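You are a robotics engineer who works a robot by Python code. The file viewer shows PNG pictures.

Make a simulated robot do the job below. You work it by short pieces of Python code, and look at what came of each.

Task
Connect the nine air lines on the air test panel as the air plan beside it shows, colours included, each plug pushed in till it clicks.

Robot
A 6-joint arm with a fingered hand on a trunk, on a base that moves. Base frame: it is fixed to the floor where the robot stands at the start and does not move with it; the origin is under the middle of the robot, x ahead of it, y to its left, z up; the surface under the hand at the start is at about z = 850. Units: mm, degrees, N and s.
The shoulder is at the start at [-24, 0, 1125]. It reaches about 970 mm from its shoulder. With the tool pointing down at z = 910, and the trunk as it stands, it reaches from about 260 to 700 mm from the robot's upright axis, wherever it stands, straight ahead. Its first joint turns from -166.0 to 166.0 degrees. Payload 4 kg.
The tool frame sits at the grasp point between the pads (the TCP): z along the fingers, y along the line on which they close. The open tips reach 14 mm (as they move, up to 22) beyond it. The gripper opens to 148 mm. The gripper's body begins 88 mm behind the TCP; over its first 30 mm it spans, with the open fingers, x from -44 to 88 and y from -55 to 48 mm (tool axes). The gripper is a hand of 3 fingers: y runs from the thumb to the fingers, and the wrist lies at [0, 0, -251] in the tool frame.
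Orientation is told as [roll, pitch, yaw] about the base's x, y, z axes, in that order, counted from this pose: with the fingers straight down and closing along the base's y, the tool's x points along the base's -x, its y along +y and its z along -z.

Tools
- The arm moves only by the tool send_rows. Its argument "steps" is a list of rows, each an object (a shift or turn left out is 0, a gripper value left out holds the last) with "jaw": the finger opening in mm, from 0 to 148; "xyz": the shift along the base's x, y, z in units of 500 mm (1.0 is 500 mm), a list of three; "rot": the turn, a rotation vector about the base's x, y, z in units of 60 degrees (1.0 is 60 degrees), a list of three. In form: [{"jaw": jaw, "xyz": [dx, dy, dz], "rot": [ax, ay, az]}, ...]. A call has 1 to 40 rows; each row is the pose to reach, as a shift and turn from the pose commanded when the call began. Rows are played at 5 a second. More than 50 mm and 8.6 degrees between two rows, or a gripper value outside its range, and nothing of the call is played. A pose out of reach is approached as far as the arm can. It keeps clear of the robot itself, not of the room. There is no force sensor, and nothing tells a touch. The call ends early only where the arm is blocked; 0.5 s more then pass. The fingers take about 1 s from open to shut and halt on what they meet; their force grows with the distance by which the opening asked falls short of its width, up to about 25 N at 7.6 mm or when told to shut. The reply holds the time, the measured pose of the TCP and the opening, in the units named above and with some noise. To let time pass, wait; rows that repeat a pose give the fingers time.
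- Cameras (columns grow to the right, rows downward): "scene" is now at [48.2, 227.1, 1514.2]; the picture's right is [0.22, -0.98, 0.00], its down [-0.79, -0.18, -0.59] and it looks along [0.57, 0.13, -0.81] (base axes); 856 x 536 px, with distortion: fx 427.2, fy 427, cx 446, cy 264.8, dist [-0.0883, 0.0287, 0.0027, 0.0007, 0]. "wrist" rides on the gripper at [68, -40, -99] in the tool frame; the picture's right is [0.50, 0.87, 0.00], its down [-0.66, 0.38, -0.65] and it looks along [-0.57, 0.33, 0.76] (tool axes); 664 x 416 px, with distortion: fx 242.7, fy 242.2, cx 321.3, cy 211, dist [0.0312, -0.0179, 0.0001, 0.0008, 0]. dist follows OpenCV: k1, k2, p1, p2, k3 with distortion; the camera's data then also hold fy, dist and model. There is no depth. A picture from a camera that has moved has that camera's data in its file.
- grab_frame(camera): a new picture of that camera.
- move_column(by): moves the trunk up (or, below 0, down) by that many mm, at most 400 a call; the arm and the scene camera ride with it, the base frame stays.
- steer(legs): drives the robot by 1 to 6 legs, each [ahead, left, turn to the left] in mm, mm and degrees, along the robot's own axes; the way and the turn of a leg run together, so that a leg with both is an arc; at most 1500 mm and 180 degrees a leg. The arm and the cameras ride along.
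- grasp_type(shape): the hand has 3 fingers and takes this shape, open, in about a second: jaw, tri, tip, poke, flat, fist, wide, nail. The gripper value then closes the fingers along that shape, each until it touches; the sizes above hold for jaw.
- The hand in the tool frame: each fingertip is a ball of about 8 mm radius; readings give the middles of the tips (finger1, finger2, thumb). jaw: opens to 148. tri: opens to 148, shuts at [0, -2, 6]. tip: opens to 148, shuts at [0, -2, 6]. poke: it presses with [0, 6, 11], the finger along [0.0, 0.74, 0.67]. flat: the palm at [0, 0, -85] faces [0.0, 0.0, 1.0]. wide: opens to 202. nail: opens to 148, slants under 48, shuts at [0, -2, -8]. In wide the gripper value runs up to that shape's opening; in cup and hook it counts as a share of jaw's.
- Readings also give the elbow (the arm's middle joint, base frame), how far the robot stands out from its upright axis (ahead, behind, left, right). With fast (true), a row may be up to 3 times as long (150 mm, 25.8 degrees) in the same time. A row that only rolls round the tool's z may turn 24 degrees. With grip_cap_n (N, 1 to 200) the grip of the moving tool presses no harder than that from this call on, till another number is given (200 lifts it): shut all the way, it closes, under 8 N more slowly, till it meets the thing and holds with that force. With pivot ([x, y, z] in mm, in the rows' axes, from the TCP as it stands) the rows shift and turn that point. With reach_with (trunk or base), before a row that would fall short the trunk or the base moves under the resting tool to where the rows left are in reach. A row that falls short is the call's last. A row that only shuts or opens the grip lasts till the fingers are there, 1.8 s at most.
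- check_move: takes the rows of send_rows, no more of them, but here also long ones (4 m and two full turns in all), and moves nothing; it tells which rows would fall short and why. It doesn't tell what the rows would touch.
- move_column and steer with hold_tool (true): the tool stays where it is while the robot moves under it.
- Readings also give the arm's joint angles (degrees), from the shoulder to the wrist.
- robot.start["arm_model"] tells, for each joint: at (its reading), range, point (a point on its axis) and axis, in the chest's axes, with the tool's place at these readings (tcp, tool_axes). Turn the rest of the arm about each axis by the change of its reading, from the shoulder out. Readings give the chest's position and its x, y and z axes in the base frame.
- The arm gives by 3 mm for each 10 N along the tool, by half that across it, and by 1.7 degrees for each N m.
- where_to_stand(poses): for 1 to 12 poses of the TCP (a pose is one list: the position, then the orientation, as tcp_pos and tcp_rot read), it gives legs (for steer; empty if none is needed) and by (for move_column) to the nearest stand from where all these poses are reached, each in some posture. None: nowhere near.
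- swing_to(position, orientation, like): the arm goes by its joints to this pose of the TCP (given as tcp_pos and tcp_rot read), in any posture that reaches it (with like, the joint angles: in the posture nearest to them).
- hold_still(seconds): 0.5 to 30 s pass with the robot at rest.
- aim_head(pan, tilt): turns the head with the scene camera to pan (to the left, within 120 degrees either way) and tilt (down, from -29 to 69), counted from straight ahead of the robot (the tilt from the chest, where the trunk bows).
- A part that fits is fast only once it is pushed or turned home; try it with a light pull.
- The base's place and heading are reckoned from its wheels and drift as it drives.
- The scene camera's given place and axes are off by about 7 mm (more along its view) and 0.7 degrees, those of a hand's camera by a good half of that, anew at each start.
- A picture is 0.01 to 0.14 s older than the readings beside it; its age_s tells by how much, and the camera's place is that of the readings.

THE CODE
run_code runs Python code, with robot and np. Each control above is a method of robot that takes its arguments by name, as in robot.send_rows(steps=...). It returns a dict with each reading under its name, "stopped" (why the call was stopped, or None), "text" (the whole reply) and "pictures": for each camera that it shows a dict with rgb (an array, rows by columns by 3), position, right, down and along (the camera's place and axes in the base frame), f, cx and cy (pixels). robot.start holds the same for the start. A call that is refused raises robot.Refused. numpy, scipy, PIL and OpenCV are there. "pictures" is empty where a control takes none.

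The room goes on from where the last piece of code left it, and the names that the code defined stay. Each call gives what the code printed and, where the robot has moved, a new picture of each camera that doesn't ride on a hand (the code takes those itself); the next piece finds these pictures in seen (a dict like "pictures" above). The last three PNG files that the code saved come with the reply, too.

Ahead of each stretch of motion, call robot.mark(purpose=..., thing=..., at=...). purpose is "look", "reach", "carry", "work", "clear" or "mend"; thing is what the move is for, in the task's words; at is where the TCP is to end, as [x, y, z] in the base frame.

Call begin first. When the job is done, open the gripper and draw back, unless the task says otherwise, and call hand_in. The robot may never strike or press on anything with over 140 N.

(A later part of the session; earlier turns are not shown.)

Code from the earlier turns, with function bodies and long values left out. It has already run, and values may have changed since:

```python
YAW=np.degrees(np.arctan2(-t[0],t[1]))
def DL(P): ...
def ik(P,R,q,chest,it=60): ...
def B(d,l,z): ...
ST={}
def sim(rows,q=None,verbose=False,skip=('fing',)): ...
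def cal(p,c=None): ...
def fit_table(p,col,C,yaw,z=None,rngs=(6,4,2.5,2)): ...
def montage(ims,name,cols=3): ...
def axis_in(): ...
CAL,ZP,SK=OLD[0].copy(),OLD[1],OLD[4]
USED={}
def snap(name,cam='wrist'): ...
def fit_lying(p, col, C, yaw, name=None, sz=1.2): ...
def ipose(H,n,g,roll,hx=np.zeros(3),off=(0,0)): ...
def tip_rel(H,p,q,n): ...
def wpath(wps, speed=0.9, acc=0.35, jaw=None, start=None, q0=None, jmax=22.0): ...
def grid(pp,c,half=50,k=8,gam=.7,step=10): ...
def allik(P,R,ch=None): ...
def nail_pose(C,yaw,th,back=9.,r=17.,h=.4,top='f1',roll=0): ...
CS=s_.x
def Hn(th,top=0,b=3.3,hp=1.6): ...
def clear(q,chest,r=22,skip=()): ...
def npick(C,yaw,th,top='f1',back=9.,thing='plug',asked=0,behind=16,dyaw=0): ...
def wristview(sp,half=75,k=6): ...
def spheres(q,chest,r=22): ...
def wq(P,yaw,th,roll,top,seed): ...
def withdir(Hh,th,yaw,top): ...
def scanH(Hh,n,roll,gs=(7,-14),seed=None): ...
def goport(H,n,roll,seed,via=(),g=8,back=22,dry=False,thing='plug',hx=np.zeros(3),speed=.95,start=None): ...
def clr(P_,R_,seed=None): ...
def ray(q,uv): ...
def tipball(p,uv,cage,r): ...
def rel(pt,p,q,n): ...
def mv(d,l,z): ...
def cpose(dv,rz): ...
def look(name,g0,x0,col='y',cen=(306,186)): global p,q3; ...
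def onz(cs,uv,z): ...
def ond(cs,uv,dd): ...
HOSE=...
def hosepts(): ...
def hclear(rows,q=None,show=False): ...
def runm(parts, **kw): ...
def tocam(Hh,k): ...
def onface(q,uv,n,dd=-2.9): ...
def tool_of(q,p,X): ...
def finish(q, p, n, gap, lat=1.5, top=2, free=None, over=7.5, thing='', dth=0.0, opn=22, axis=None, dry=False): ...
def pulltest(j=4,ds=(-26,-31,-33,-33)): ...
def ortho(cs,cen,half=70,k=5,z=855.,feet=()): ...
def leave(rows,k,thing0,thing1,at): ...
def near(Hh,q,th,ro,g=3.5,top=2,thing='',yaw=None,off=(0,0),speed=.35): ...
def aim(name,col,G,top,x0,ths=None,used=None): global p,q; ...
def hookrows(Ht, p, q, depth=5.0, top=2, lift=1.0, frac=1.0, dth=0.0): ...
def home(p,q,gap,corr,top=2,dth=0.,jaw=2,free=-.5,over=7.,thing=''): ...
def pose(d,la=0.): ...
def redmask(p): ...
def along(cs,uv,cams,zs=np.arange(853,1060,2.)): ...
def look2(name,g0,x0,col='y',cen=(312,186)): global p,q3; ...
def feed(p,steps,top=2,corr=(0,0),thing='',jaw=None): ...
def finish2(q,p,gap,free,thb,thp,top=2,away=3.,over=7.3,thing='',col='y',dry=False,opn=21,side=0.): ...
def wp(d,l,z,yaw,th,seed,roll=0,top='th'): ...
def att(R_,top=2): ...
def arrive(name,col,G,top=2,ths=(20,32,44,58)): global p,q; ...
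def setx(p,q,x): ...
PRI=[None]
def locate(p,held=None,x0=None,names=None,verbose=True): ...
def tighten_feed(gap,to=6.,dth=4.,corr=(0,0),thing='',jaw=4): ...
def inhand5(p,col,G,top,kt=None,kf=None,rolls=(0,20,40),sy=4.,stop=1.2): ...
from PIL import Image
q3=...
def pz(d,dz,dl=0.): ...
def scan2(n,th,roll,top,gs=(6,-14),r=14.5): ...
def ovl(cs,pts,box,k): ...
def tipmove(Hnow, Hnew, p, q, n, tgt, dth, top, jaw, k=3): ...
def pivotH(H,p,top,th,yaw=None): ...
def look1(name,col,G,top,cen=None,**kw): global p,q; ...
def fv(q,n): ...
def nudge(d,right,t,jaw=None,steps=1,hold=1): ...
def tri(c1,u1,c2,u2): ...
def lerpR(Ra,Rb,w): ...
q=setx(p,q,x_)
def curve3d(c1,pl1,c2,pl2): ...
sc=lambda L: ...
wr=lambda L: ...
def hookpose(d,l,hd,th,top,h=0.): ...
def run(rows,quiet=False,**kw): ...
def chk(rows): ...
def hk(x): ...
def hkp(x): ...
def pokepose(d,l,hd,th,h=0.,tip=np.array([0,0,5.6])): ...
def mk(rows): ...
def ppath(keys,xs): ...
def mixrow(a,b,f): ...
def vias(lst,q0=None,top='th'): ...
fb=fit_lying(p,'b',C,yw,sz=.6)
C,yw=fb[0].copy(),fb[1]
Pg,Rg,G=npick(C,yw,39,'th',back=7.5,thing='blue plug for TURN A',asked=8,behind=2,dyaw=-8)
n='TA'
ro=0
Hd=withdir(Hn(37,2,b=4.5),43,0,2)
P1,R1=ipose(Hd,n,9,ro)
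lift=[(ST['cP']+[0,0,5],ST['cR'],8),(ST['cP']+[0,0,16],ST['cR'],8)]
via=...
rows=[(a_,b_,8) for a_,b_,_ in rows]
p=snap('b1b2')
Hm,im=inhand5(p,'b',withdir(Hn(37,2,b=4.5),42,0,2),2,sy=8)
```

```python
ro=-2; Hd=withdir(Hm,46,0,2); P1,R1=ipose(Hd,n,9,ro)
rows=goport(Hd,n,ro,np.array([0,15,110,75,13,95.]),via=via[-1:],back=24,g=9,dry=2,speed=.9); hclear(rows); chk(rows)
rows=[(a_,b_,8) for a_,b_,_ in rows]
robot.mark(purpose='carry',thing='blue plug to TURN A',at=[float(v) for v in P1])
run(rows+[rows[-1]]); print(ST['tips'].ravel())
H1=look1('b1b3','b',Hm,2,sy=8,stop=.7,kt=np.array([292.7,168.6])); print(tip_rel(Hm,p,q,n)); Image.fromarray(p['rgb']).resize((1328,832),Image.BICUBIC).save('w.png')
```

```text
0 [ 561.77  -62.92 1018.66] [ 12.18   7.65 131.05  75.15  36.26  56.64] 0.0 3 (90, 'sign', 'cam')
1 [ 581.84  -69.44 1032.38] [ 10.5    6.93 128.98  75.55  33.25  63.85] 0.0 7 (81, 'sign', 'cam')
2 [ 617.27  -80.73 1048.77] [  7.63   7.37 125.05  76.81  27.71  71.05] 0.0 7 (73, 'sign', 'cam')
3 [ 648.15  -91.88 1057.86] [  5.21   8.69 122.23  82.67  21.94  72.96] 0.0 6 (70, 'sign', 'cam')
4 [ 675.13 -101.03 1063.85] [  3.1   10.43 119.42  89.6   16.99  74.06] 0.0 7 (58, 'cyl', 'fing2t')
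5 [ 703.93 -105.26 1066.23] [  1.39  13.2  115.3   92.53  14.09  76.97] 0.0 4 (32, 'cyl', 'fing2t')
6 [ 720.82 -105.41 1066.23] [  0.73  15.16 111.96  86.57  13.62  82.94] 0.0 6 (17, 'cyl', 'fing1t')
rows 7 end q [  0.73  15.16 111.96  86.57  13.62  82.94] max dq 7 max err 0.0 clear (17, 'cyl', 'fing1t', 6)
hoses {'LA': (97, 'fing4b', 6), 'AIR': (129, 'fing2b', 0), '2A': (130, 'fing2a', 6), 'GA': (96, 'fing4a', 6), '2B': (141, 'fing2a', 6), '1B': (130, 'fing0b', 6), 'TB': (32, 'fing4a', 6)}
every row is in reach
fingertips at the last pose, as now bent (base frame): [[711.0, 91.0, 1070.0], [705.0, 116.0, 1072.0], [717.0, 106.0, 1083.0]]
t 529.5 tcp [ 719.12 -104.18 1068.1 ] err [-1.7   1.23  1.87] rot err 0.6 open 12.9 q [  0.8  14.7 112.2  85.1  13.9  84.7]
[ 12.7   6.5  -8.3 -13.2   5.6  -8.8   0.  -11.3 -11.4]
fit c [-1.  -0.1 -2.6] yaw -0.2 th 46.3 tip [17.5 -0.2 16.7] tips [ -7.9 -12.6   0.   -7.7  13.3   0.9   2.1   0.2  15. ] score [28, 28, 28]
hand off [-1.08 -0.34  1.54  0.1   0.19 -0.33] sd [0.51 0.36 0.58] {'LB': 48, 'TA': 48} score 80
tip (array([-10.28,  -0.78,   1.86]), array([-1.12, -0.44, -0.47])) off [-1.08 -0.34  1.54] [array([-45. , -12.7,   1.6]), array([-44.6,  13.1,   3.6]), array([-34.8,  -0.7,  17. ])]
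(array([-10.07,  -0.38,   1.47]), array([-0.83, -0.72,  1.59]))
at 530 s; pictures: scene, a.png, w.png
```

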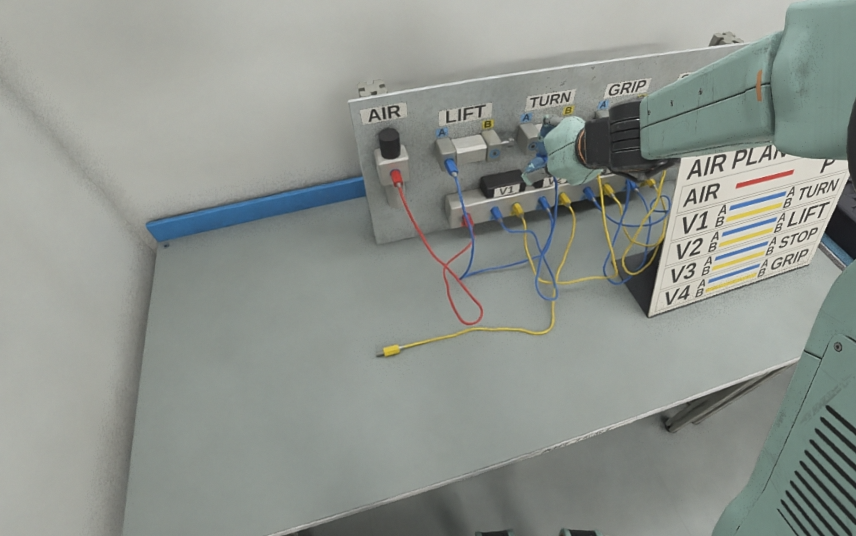

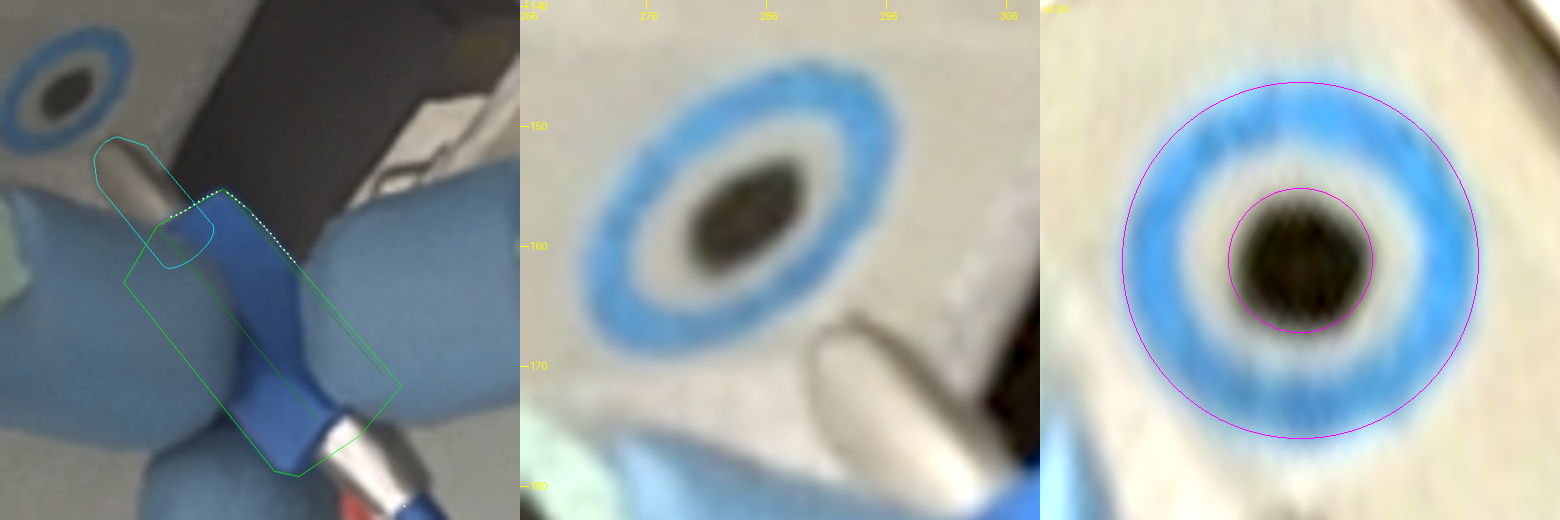

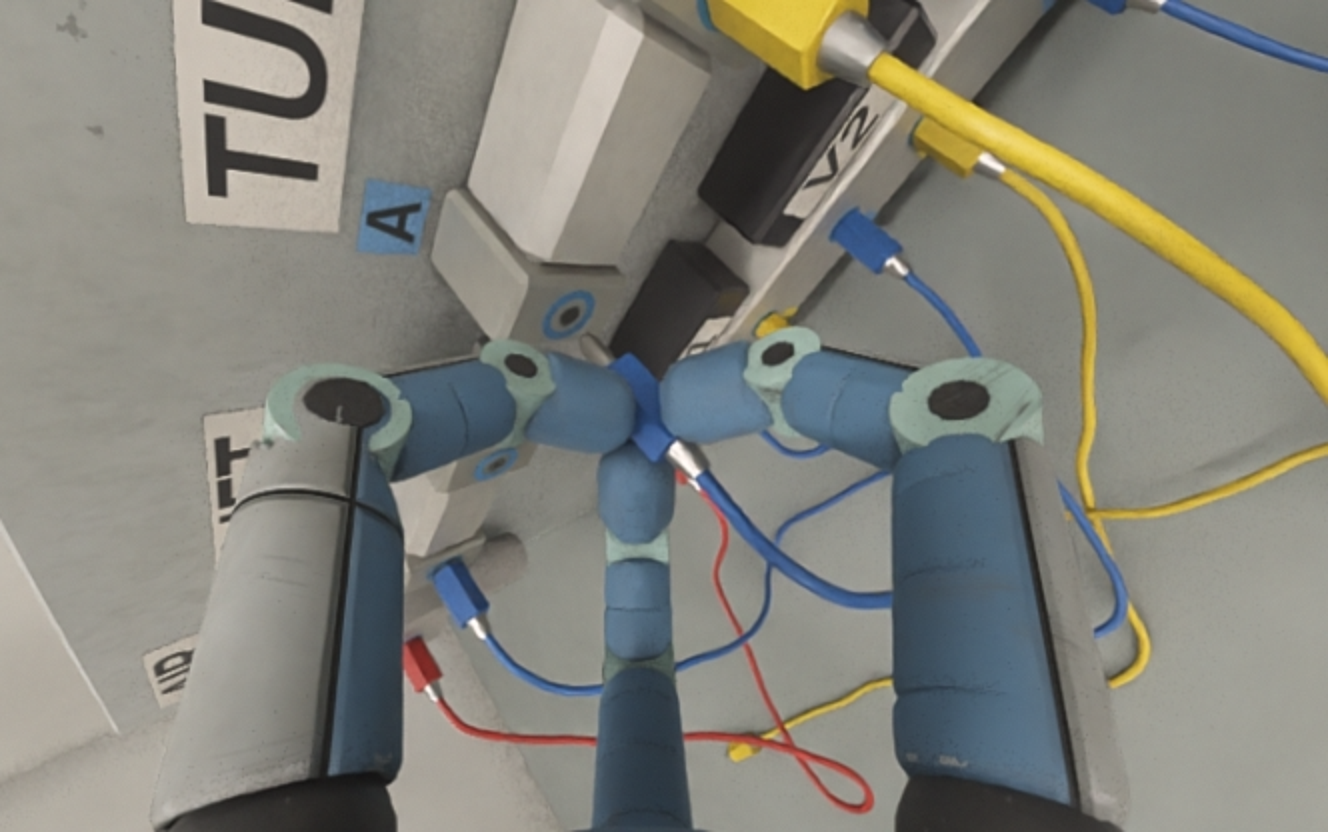

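```python
H2=H1
rows=tipmove(H2,H2,p,q,n,(-1.6,-.2,.1),0,2,8,k=2)
robot.mark(purpose='work',thing='blue plug into TURN A',at=[float(v) for v in rows[-1][0]+mv(6,0,0)])
run(rows+[rows[-1]]); print(ST['tips'].ravel()); H3=look1('b1b4','b',H2,2,sy=8,stop=.7,kt=np.array([292.7,168.6])); print(tip_rel(H2,p,q,n))
```

```text
t 530.3 tcp [ 727.54 -105.36 1064.9 ] err [-1.97 -0.44  0.43] rot err 0.37 open 12.9 q [  0.5  15.8 110.8  84.   13.6  86. ]
[ 12.7   6.5  -8.3 -13.2   5.6  -8.8   0.  -11.3 -11.4]
fit c [-0.9 -0.3 -2.8] yaw -0.0 th 46.5 tip [17.5 -0.3 16.6] tips [ -7.9 -12.4  -0.3  -7.6  13.5   0.7   2.1   0.3  14.7] score [29, 29, 29]
hand off [-0.9  -0.7   0.64  0.25  0.14 -0.24] sd [0.51 0.42 0.66] {'LB': 45, 'TA': 27} score 59
tip (array([-1.5 , -0.72, -0.63]), array([-0.85, -0.56,  0.13])) off [-0.9  -0.7   0.64] [array([-36.1, -12.6,  -1.1]), array([-35.8,  13.2,   0.9]), array([-25.9,  -0.6,  14.3])]
(array([-1.43, -0.62, -0.76]), array([-1.03, -0.34, -0.34]))
at 530 s; pictures: scene, a.png
```

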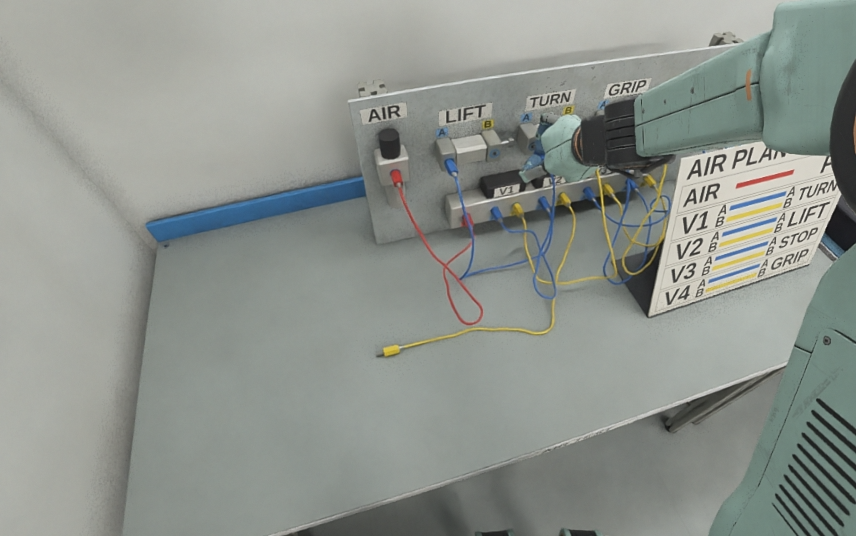

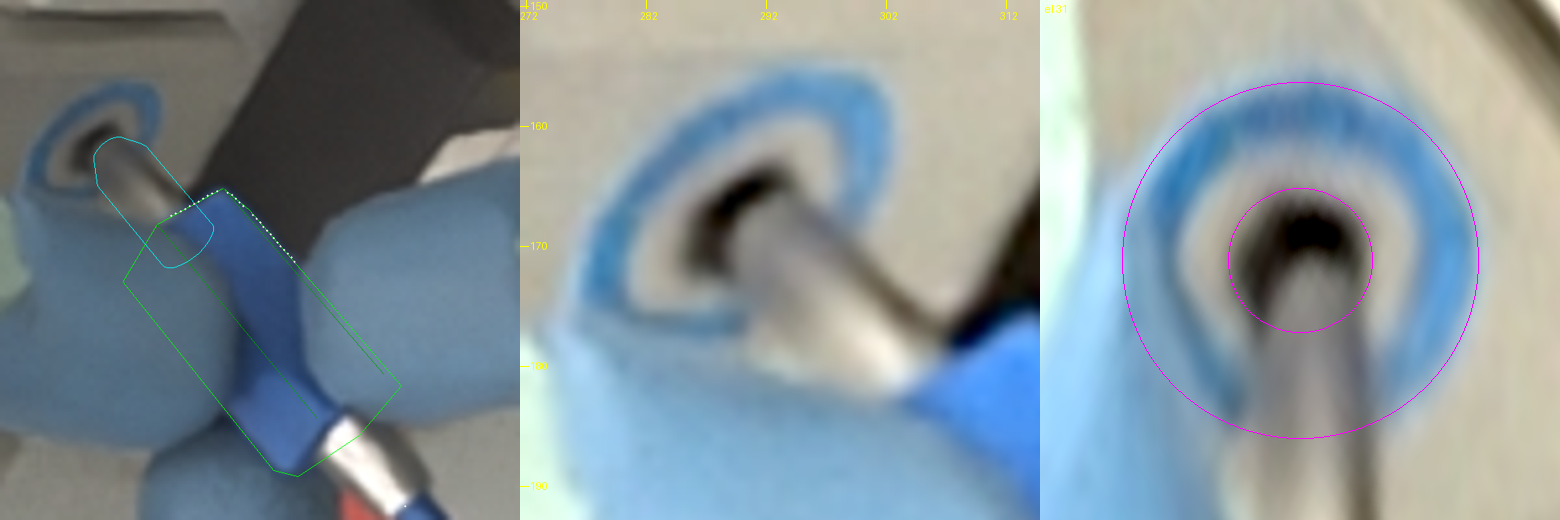

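```python
v_,u_=fv(q,n); c=v_*-.8; print(c)
P0,R_=ST['cP'],ST['cR']; j=ST['jaw']
rows=[(P0+mv(*(np.array(v)+c)),R_,j) for v in [(.3,0,0),(2,0,0),(3.8,0,0),(5.4,0,0),(5.4,0,0)]]
run(rows); print(ST['tips'].ravel()); x=look2('b1b5',10,[-1.2,-.5,1.1],col='b'); print(x)
```

```text
[0.01 0.63 0.49]
t 531.4 tcp [ 730.24 -103.67 1067.1 ] err [-4.67  0.67  2.14] rot err 0.44 open 13.0 q [  0.2  16.1 110.   82.   13.5  88.3]
[ 14.4   6.7  -9.3 -12.2   6.9  -8.9   0.  -11.3 -11.4]
TA gap 12.6 yaw -1.8 pitch 2.3 roll 61 score 30 rings {'LB': 44, 'TA': 29} hand off [-3.47 -0.47  1.97]
[array([-34.2, -13.5,   1.2]), array([-33.9,  13.1,   1.9]), array([-23.1,   0.2,  16.2])]
[12.61 -1.84  2.26 61.48  0.22  0.14]
at 531 s; pictures: scene, a.png
```

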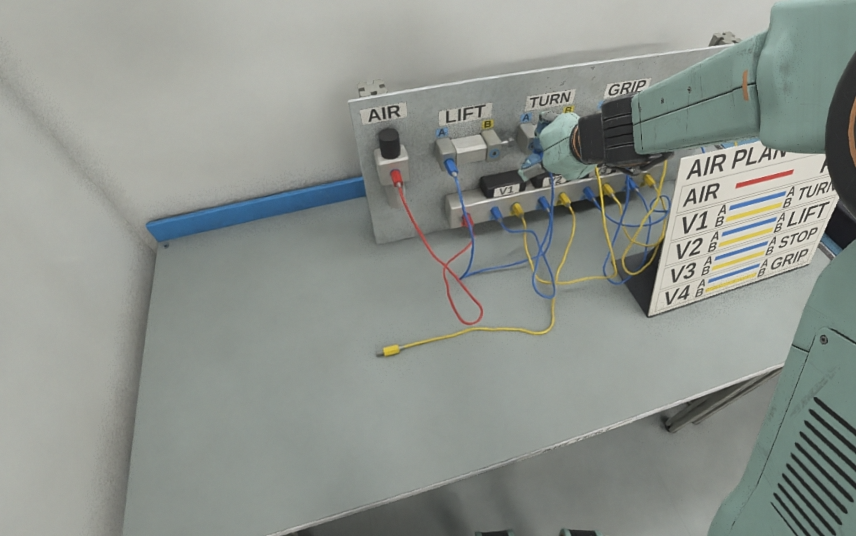

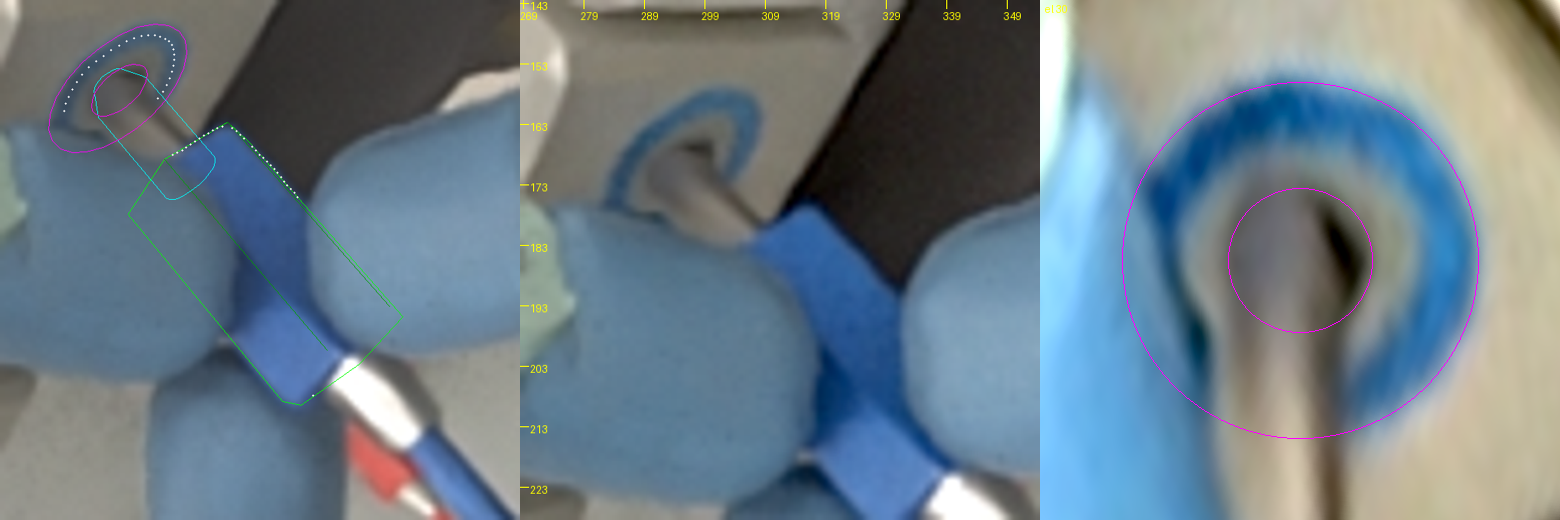

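```python
v_,u_=fv(q3,n); c=v_*1.15; print(c,u_)
P0,R_=ST['cP'],ST['cR']; j=ST['jaw']
rows=[(P0+mv(*(np.array(v)+c*w)),R_,j) for v,w in [((-1.4,0,0),.8),((-1.2,0,0),1),((0,0,0),1),((.8,0,0),1),((.8,0,0),1)]]
run(rows); print(ST['tips'].ravel()); x=look2('b1b6',10,[-1.5,-.5,1.4],col='b'); print(x)
```

```text
[-0.01 -0.92 -0.69] [-0.01 -0.6   0.8 ]
t 532.7 tcp [ 732.86 -104.67 1066.3 ] err [-2.84  0.61  2.03] rot err 0.42 open 12.8 q [  0.3  16.4 109.6  81.6  13.6  88.6]
[ 14.5   5.1  -8.6 -12.2   6.9  -8.9   0.  -11.3 -11.4]
TA gap 10.2 yaw 0.3 pitch 1.5 roll 11 score 29 rings {'LB': 43, 'TA': 28, 'TB': 11} hand off [-2.15 -1.06  2.34]
[array([-30.4, -15.2,   1.6]), array([-31.8,  11.6,   1.5]), array([-21. ,  -1.3,  15.9])]
[10.15  0.26  1.49 10.91 -0.    0.03]
at 533 s; pictures: scene, a.png
```

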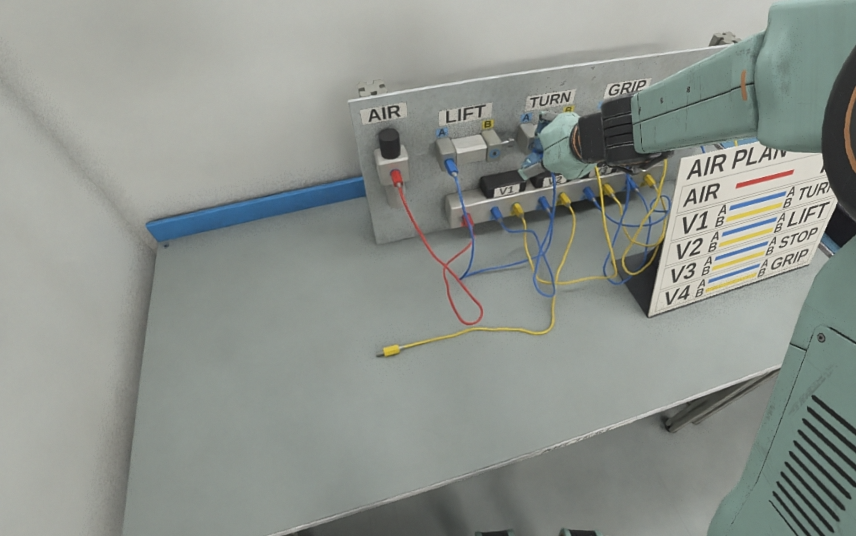

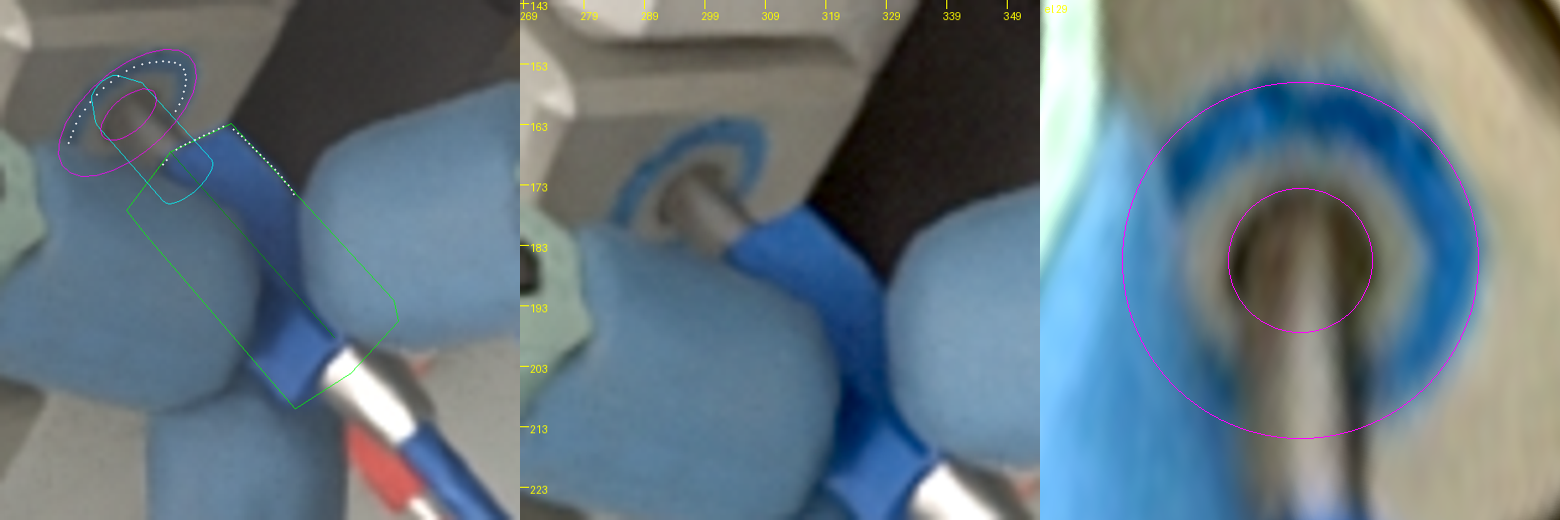

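```python
run([(ST['cP']+mv(.4,.3,-.2),ST['cR'],4.5)],quiet=True,grip_cap_n=200)
feed(p,[(1.5,.7),(3.,1.4),(4.2,2)],top=2,corr=(.3,-.2),thing='blue plug into TURN A')
x=look2('b1b7',6,[-2.2,-.8,2],col='b'); print(x)
a,b=finish2(q3,p,x[0],[-1.5,-.6,1.7],48,50,top=2,thing='blue plug into TURN A',dry=True,opn=20,over=7.); sim(a+b); chk(a+b)
```

```text
[(-2, 'cyl', 'fing1t'), (30, 'plugs', 'fing4a'), (39, 'panel', 'fing2t'), (79, 'manif', 'fing0a')]
t 535.0 tcp [ 736.66 -104.56 1066.8 ] err [-3.7   0.18  2.56] rot err 0.2 open 11.9 q [  0.2  16.7 110.2  93.8  13.6  76.3]
[ 12.8   4.   -8.8 -12.7   5.9  -8.8  -0.5  -6.5 -14.8]
TA gap 6.5 yaw 0.3 pitch -1.8 roll 61 score 27 rings {'LB': 44, 'TA': 26, 'TB': 13} hand off [-2.51 -1.03  2.9 ]
[array([-25.6, -12.9,   2.8]), array([-26.8,  12.6,   2.3]), array([-23. ,  -0.1,  15.1])]
[ 6.5   0.27 -1.8  60.59 -0.08 -0.05]
from [-25.4   0.4   0.5] 48.0 clear [(5, 'cyl', 'fing1t'), (34, 'plugs', 'fing3a')] [(9, 'cyl', 'fing1t'), (37, 'plugs', 'fing3a')] [(3, 'cyl', 'fing1t'), (33, 'plugs', 'fing3a'), (44, 'panel', 'fing2t')]
rows 11 end q [  0.18  17.83 110.35 107.04  14.49  63.15] max dq 6 max err 0.0 clear (73, 'plugs', 'hand-92', 9)
every row is in reach
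fingertips at the last pose, as now bent (base frame): [[734.0, 98.0, 1070.0], [726.0, 123.0, 1070.0], [734.0, 111.0, 1082.0]]
at 535 s; pictures: scene, a.png
```

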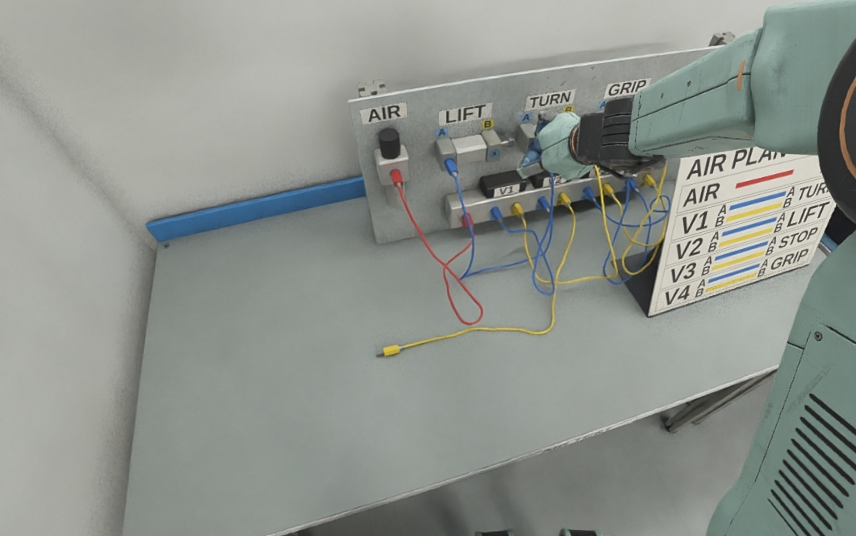

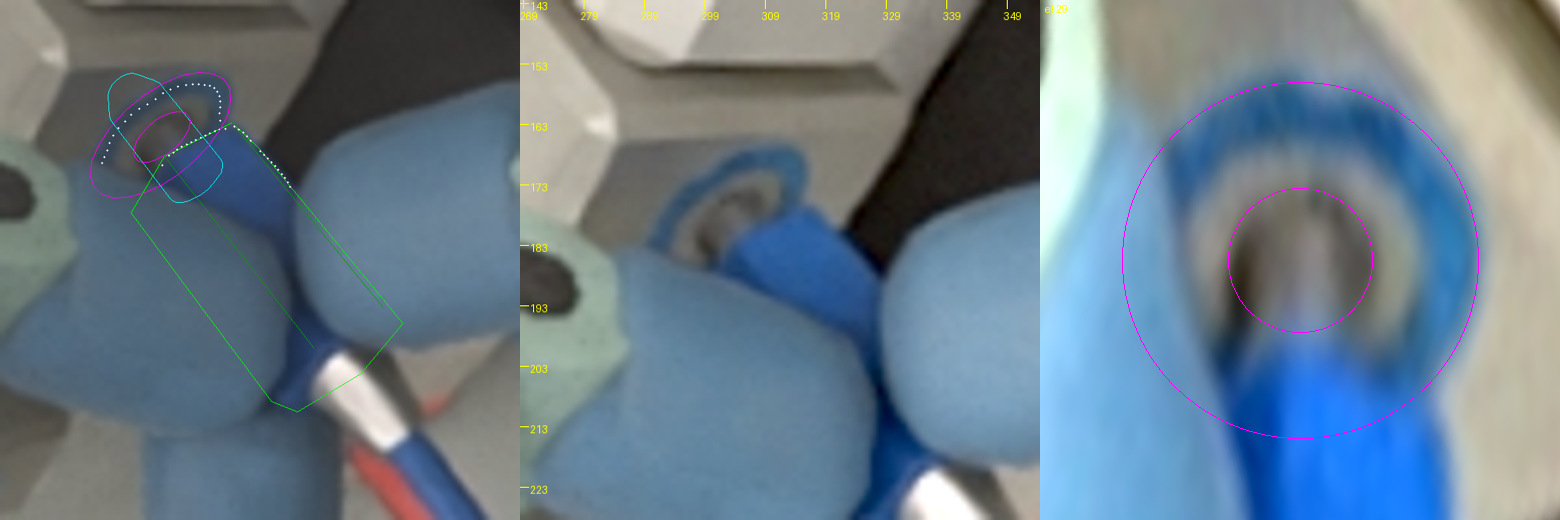

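```python
finish2(q3,p,6.5,[-1.6,-.7,2.0],48,50,top=2,thing='blue plug into TURN A',opn=20,over=7.)
x=look2('b1b8',0.5,[-7,-1,2.5],col='b'); print(x)
```

```text
from [-25.5   0.3   0.8] 48.0 clear [(5, 'cyl', 'fing1t'), (34, 'plugs', 'fing3a')] [(9, 'cyl', 'fing1t'), (37, 'plugs', 'fing3a')] [(3, 'cyl', 'fing1t'), (33, 'plugs', 'fing3a'), (43, 'panel', 'fing2t')]
t 538.5 tcp [ 735.3  -104.56 1068.3 ] err [-8.79  0.53  2.87] rot err 0.13 open 11.9 q [  0.4  16.7 111.6 106.8  14.6  63.2]
[ 12.3   8.4  -9.2 -11.7   8.3  -8.6   0.   -8.7 -12.1]
TA gap -2.5 yaw -8.2 pitch 9.6 roll 11 score 49 rings {'LB': 48, 'TB': 12} hand off [-7.19 -1.24  2.34]
[array([-29.7, -12.9,  -0. ]), array([-29.2,  11.1,   0.6]), array([-20.9,  -1.3,  15.4])]
[-2.53 -8.24  9.6  11.4  -0.46 -0.14]
at 538 s; pictures: scene, a.png
```

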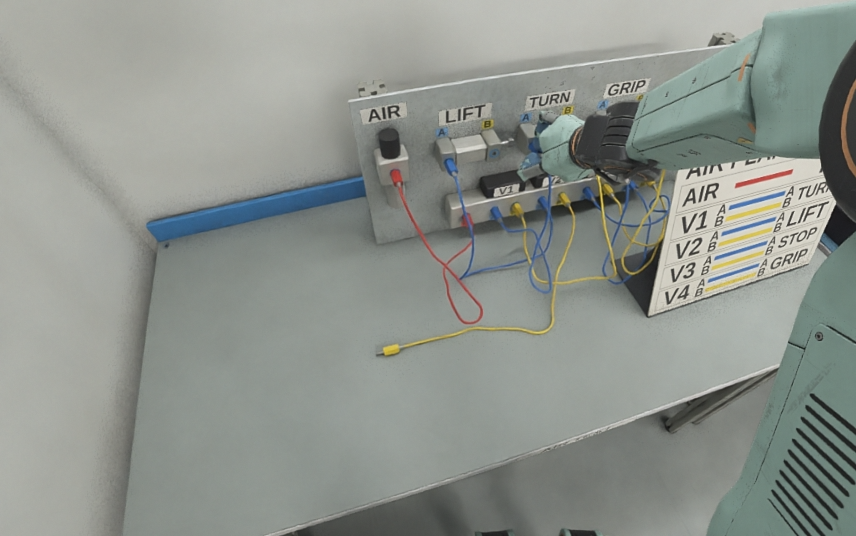

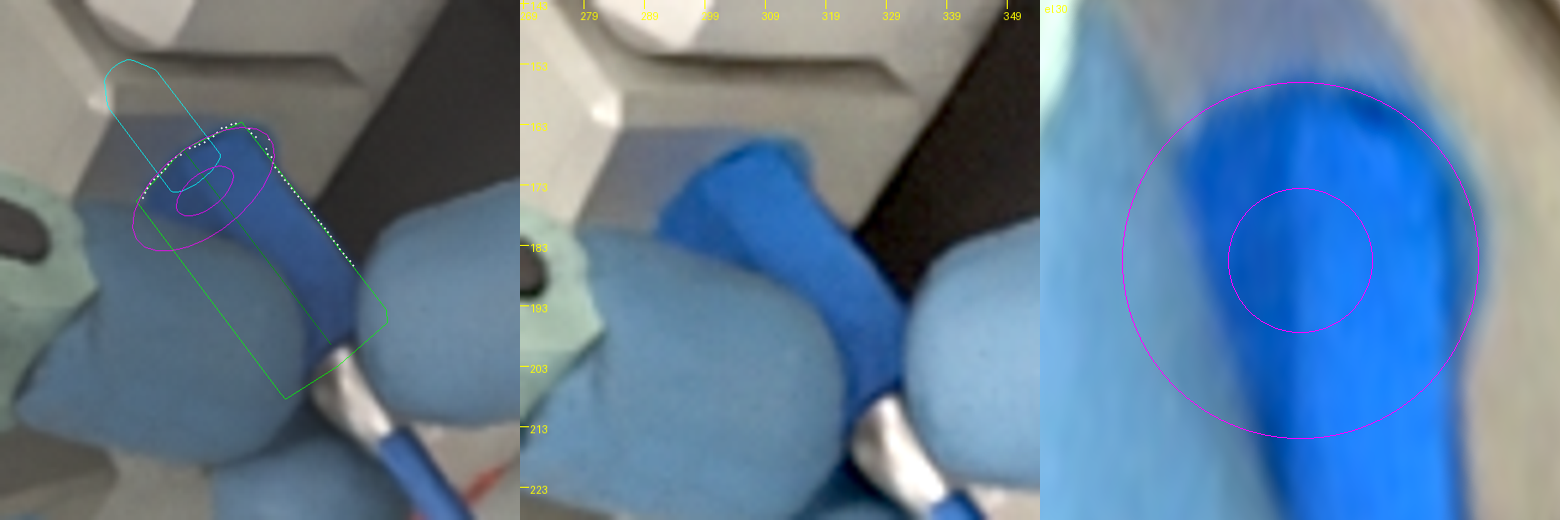

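```python
pulltest(4,(-27,-31,-33.5,-33.5)); x=look2('b1b9',0.5,[-1,-1,2],col='b'); print(x)
Image.fromarray(p['rgb']).resize((1328,832),Image.BICUBIC).save('w.png')
```

```text
t 539.7 tcp [ 732.24 -105.   1066.3 ] err [-0.15 -0.03  0.87] rot err 0.23 open 8.6 q [  0.6  16.1 113.  109.5  15.1  60.2]
[ 10.9   4.7  -7.9 -11.3   4.7  -8.    0.6  -5.1 -14.8]
TA gap -3.1 yaw -9.2 pitch 11.7 roll 23 score 53 rings {'LB': 48} hand off [-0.05 -2.71  1.05]
[array([-30.9, -13. ,   0.8]), array([-31. ,   9.2,   1.6]), array([-29.9,  -3.1,  13.1])]
[-3.12 -9.19 11.66 23.32 -0.44 -0.07]
at 540 s; pictures: scene, a.png, w.png
```

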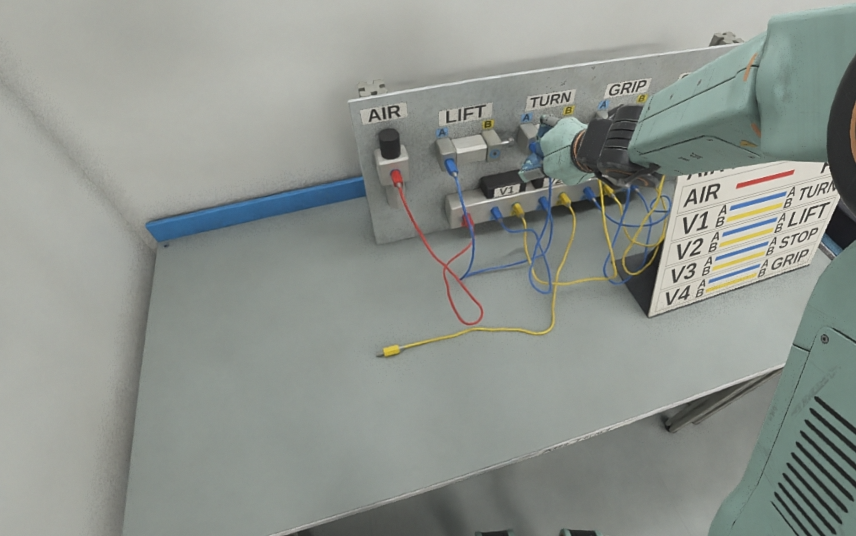

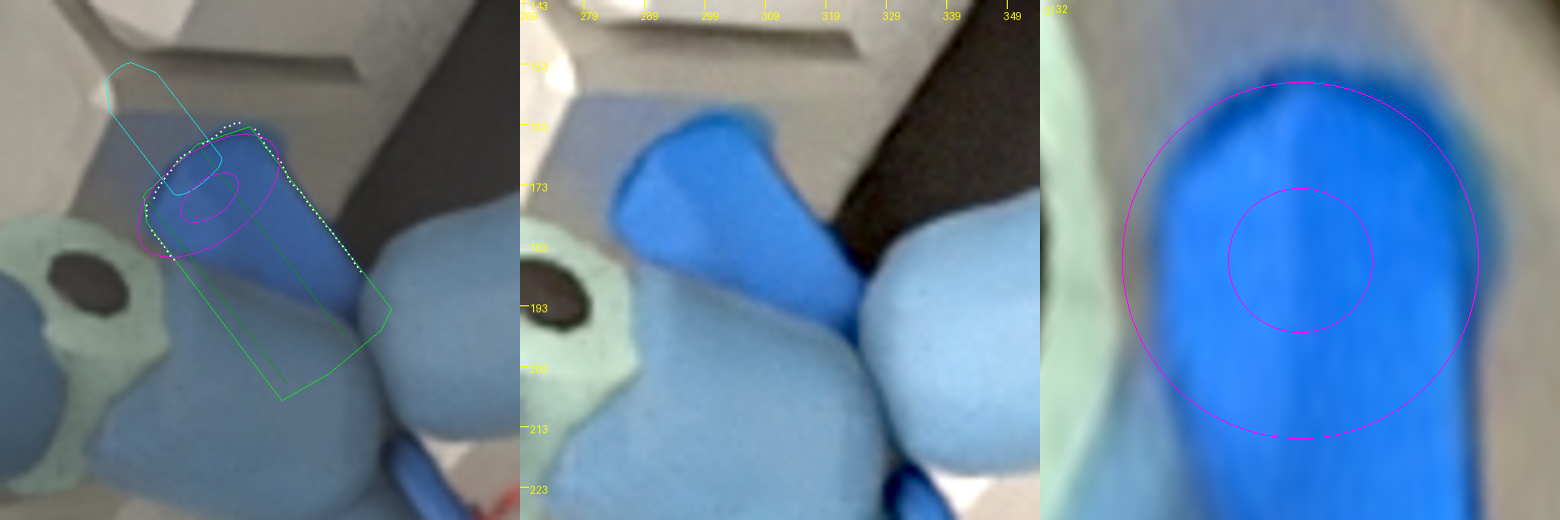

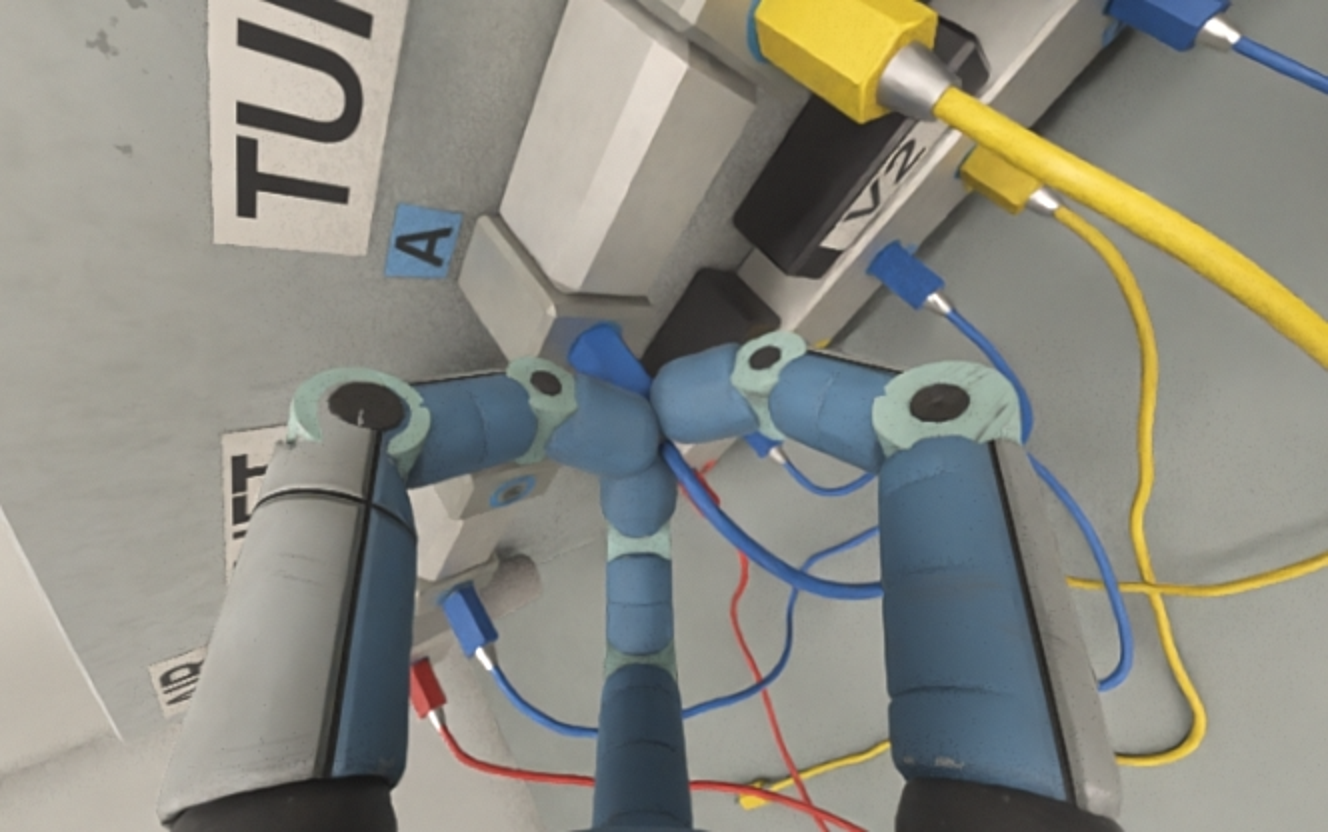

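```python
USED['TA']=1
s=seen['scene']; cs=cal(s,CS)
c0=onz(cs,(391,350),ZP); print(DL(c0))
f=fit_table(cs,'y',c0,YAW+95); print(DL(f[0]),f[1]-YAW,f[3])
ortho(cs,(640,30),240,2,z=857.).save('a.png')
C,yw=f[0]+B(3,-3,0),f[1]
HOSE['TA']=[[721,-105,1068],[695,-100,1052],[660,-92,1000],[600,-85,930],[560,-75,900]]
for dy in (0,-8):
    Pg,Rg=nail_pose(C,yw+dy,39,back=7.5,top='th')
    for q_ in allik(Pg,Rg):
        if q_[3]>0: print(dy,q_.round(0),clear(q_,ST['ch'],r=21.5)[1:3]); hclear([(Pg,Rg,27),(Pg+[0,0,17],Rg,27)],q=q_)
for ro in (0,-5,-10):
  for th in (44,50):
    P1,R1=ipose(withdir(Hn(37,2,b=4.5),th,0,2),'LB',0,ro); print(ro,th,[q_.round(0) for q_ in allik(P1,R1)])
```

```text
[560.13 207.54 859.92]
[559.95 207.73 859.92] 88.97733623709976 0.12256430594815802
0 [-20.  38. 114.  68.  40.  33.] [(107, 'reg', 'cam'), (109, 'plugs', 'wrist')]
hoses {'LA': (59, 'wrist', 0), 'AIR': (29, 'hand-110', 0), '2A': (75, 'fing5a', 0), 'GA': (261, 'wrist', 0), '2B': (223, 'wrist', 0), '1B': (55, 'fing5a', 0), 'TB': (195, 'wrist', 0), 'TA': (137, 'wrist', 0)}
-8 [-20.  37. 118.  78.  36.  29.] [(111, 'reg', 'cam'), (117, 'plugs', 'cam')]
hoses {'LA': (72, 'wrist6', 0), 'AIR': (29, 'hand-110', 0), '2A': (75, 'fing5a', 0), 'GA': (273, 'wrist', 0), '2B': (233, 'wrist6', 0), '1B': (49, 'fing4a', 0), 'TB': (208, 'wrist', 0), 'TA': (148, 'wrist', 0)}
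0 44 [array([-10.,  15., 112.,  64.,   4., 110.])]
0 50 [array([ -9.,  15., 117., 152.,  10.,  22.])]
-5 44 [array([ -8.,  15., 112.,  75.,   9., 101.])]
-5 50 [array([ -7.,  15., 116., 131.,  13.,  46.])]
-10 44 [array([ -6.,  15., 111.,  79.,  14., 100.])]
-10 50 [array([ -6.,  15., 116., 119.,  16.,  60.])]
at 540 s; pictures: a.png
```

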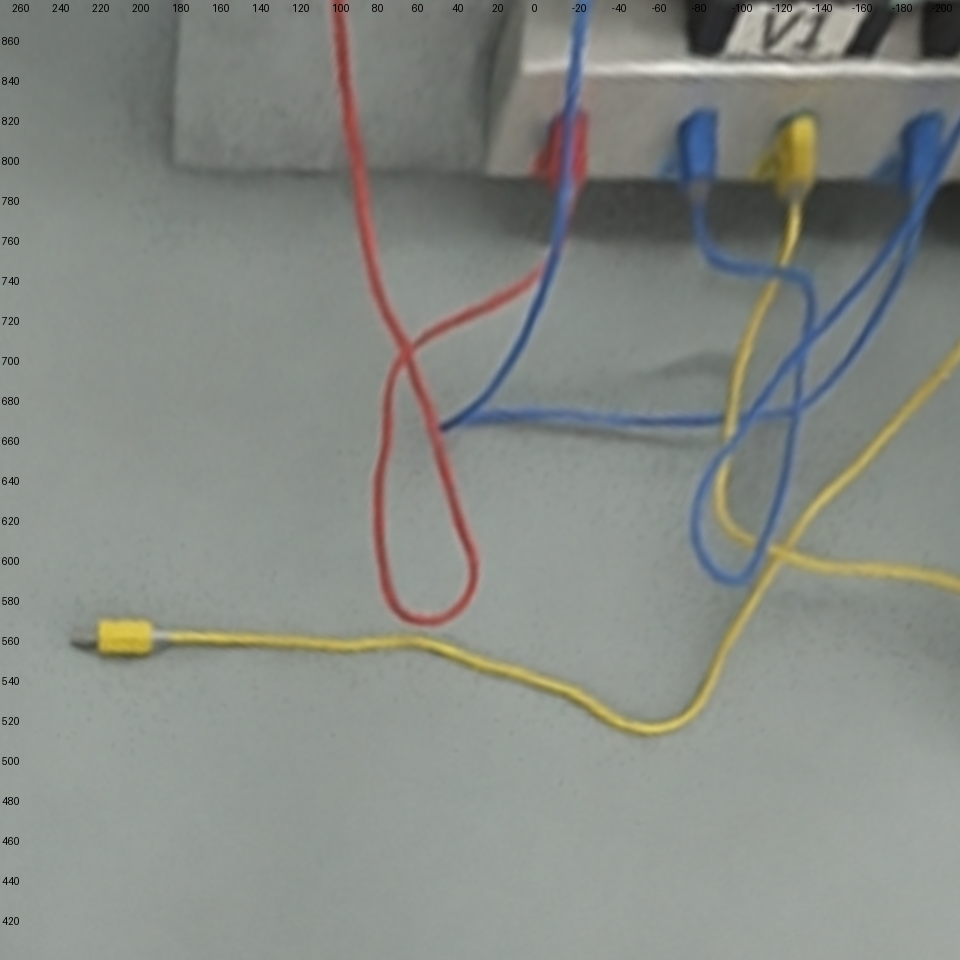

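```python
P0,R_=ST['cP'],ST['cR']; u=ST['u']
rel_rows=[(P0+u*1.5-axis_in()*.5,R_,17),(P0+u*14-axis_in()*5,R_,22)]
dy=-3
Pg,Rg=nail_pose(C,yw+dy,39,back=7.5,top='th'); Pa=Pg+[0,0,17]; qa=ik(Pa,Rg,np.array([-20,38,114,68,40,33.]),ST['ch'])[0]
via=vias([(688,-92,1092,6,46,-2),(610,-40,1065,24,42,-2),(545,60,1010,52,39,0),(545,165,940,76,39,0)])+[(Pa,qa)]
rows=wpath(via,speed=.95,jaw=27,start=rel_rows[-1]); rows[-1]=(Pa,Rg,27)
rows=rel_rows+rows
sim(rows,verbose=True); hclear(rows[3:]); chk(rows)
```

```text
(688, -92, 1092, 6) [  3.   9. 116.  78.  20.  86.] 0.0
(610, -40, 1065, 24) [  5.   5. 126.  73.  32.  74.] 0.0
(545, 60, 1010, 52) [ -2.   7. 133.  70.  38.  53.] 0.0
(545, 165, 940, 76) [-15.  22. 126.  70.  39.  40.] 0.0
0 [ 731.89 -105.02 1066.93] [  0.67  15.98 113.17 109.89  15.19  59.89] 0.0 0 (79, 'plugs', 'hand-92')
1 [ 727.39 -105.41 1079.42] [  0.9   14.24 113.41 104.3   14.92  65.53] 0.0 6 (90, 'plugs', 'hand-92')
2 [ 716.   -102.47 1089.41] [  1.75  12.17 113.65  89.78  16.44  78.82] 0.0 15 (92, 'sign', 'cam')
3 [ 688.01  -92.   1092.  ] [  3.12   9.07 116.25  77.91  20.49  85.74] 0.0 12 (90, 'sign', 'cam')
4 [ 653.09  -72.83 1083.44] [  4.67   6.55 120.56  74.74  26.14  81.77] 0.0 6 (92, 'sign', 'cam')
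5 [ 621.94  -50.63 1070.83] [  5.51   5.1  124.44  73.2   30.92  76.13] 0.0 6 (102, 'sign', 'cam')
6 [ 595.06  -24.89 1057.01] [  4.96   4.2  127.97  72.11  33.75  70.18] 0.0 6 (125, 'sign', 'cam')
7 [ 571.66    1.61 1042.91] [  3.61   3.88 130.99  71.35  35.54  64.11] 0.0 6 (137, 'plugs', 'cam')
8 [ 553.85   28.54 1028.17] [  1.55   4.61 132.97  70.82  36.83  58.33] 0.0 6 (143, 'plugs', 'cam')
9 [ 545.14   56.56 1012.05] [ -1.39   6.89 133.25  70.48  37.67  53.14] 0.0 5 (140, 'plugs', 'cam')
10 [545.    87.63 993.92] [ -5.26  10.66 131.81  70.32  38.14  48.72] 0.0 4 (118, 'plugs', 'cam')
11 [545.   121.49 973.67] [ -9.52  15.03 129.77  70.23  38.49  44.66] 0.0 4 (106, 'plugs', 'cam')
12 [545.   156.34 948.27] [-13.86  20.4  126.91  70.11  38.75  40.73] 0.0 5 (102, 'plugs', 'cam')
13 [548.99 185.71 915.26] [-17.39  27.07 122.73  69.83  38.92  37.21] 0.0 7 (95, 'plugs', 'cam')
14 [558.04 202.41 888.5 ] [-19.27  32.43 118.58  69.52  39.    35.21] 0.0 5 (83, 'table', 'hand-92')
15 [563.25 209.05 874.42] [-19.97  35.12 116.38  69.34  39.01  34.44] 0.0 3 (69, 'table', 'hand-92')
rows 16 end q [-19.97  35.12 116.38  69.34  39.01  34.44] max dq 15 max err 0.0 clear (69, 'table', 'hand-92', 15)
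hoses {'LA': (65, 'fing4a', 8), 'AIR': (25, 'cam', 10), '2A': (77, 'fing4a', 11), 'GA': (115, 'fing4a', 0), '2B': (169, 'fing2a', 0), '1B': (60, 'fing4a', 12), 'TB': (55, 'fing2a', 0), 'TA': (33, 'fing0a', 0)}
every row is in reach
fingertips at the last pose, as now bent (base frame): [[489.0, 356.0, 880.0], [468.0, 351.0, 880.0], [478.0, 357.0, 892.0]]
at 540 s; pictures: scene
```

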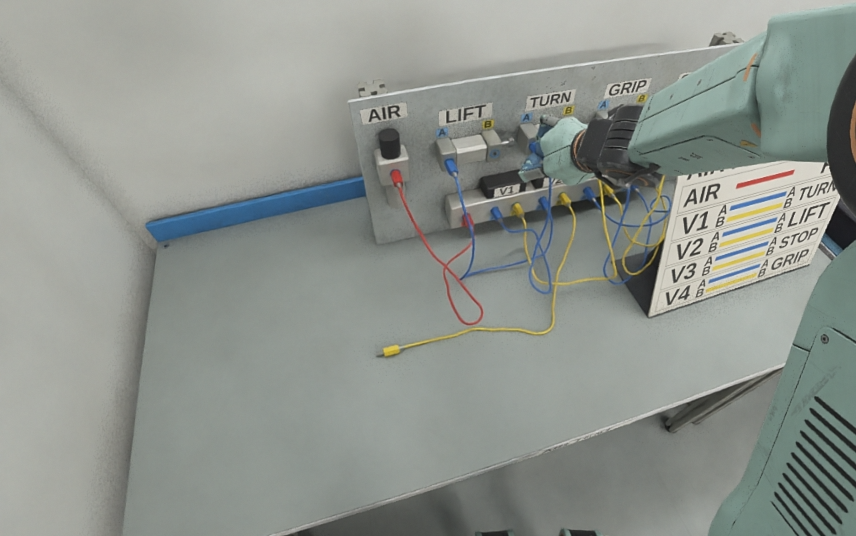

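```python
leave(rows,3,'blue plug in TURN A','yellow plug for LIFT B',Pg); print(ST['tips'].ravel())
p=snap('y1a0'); fy=fit_lying(p,'y',C,yw,sz=.6)
montage([fy[2],Image.fromarray(p['rgb']).resize((660,413))],'a.png',2)
```

```text
t 543.9 tcp [559.97 210.3  876.5 ] err [-3.28  1.25  2.08] rot err 0.32 open 26.7 q [-20.   34.8 116.4  68.6  39.3  35.2]
[ 18.8   9.9  -8.7 -18.1   9.9  -7.8   0.4 -21.   -7.8]
plug [563.34 204.46 859.79] yaw 90.0 edges 83 18 True rms 0.27
at 544 s; pictures: scene, a.png
```

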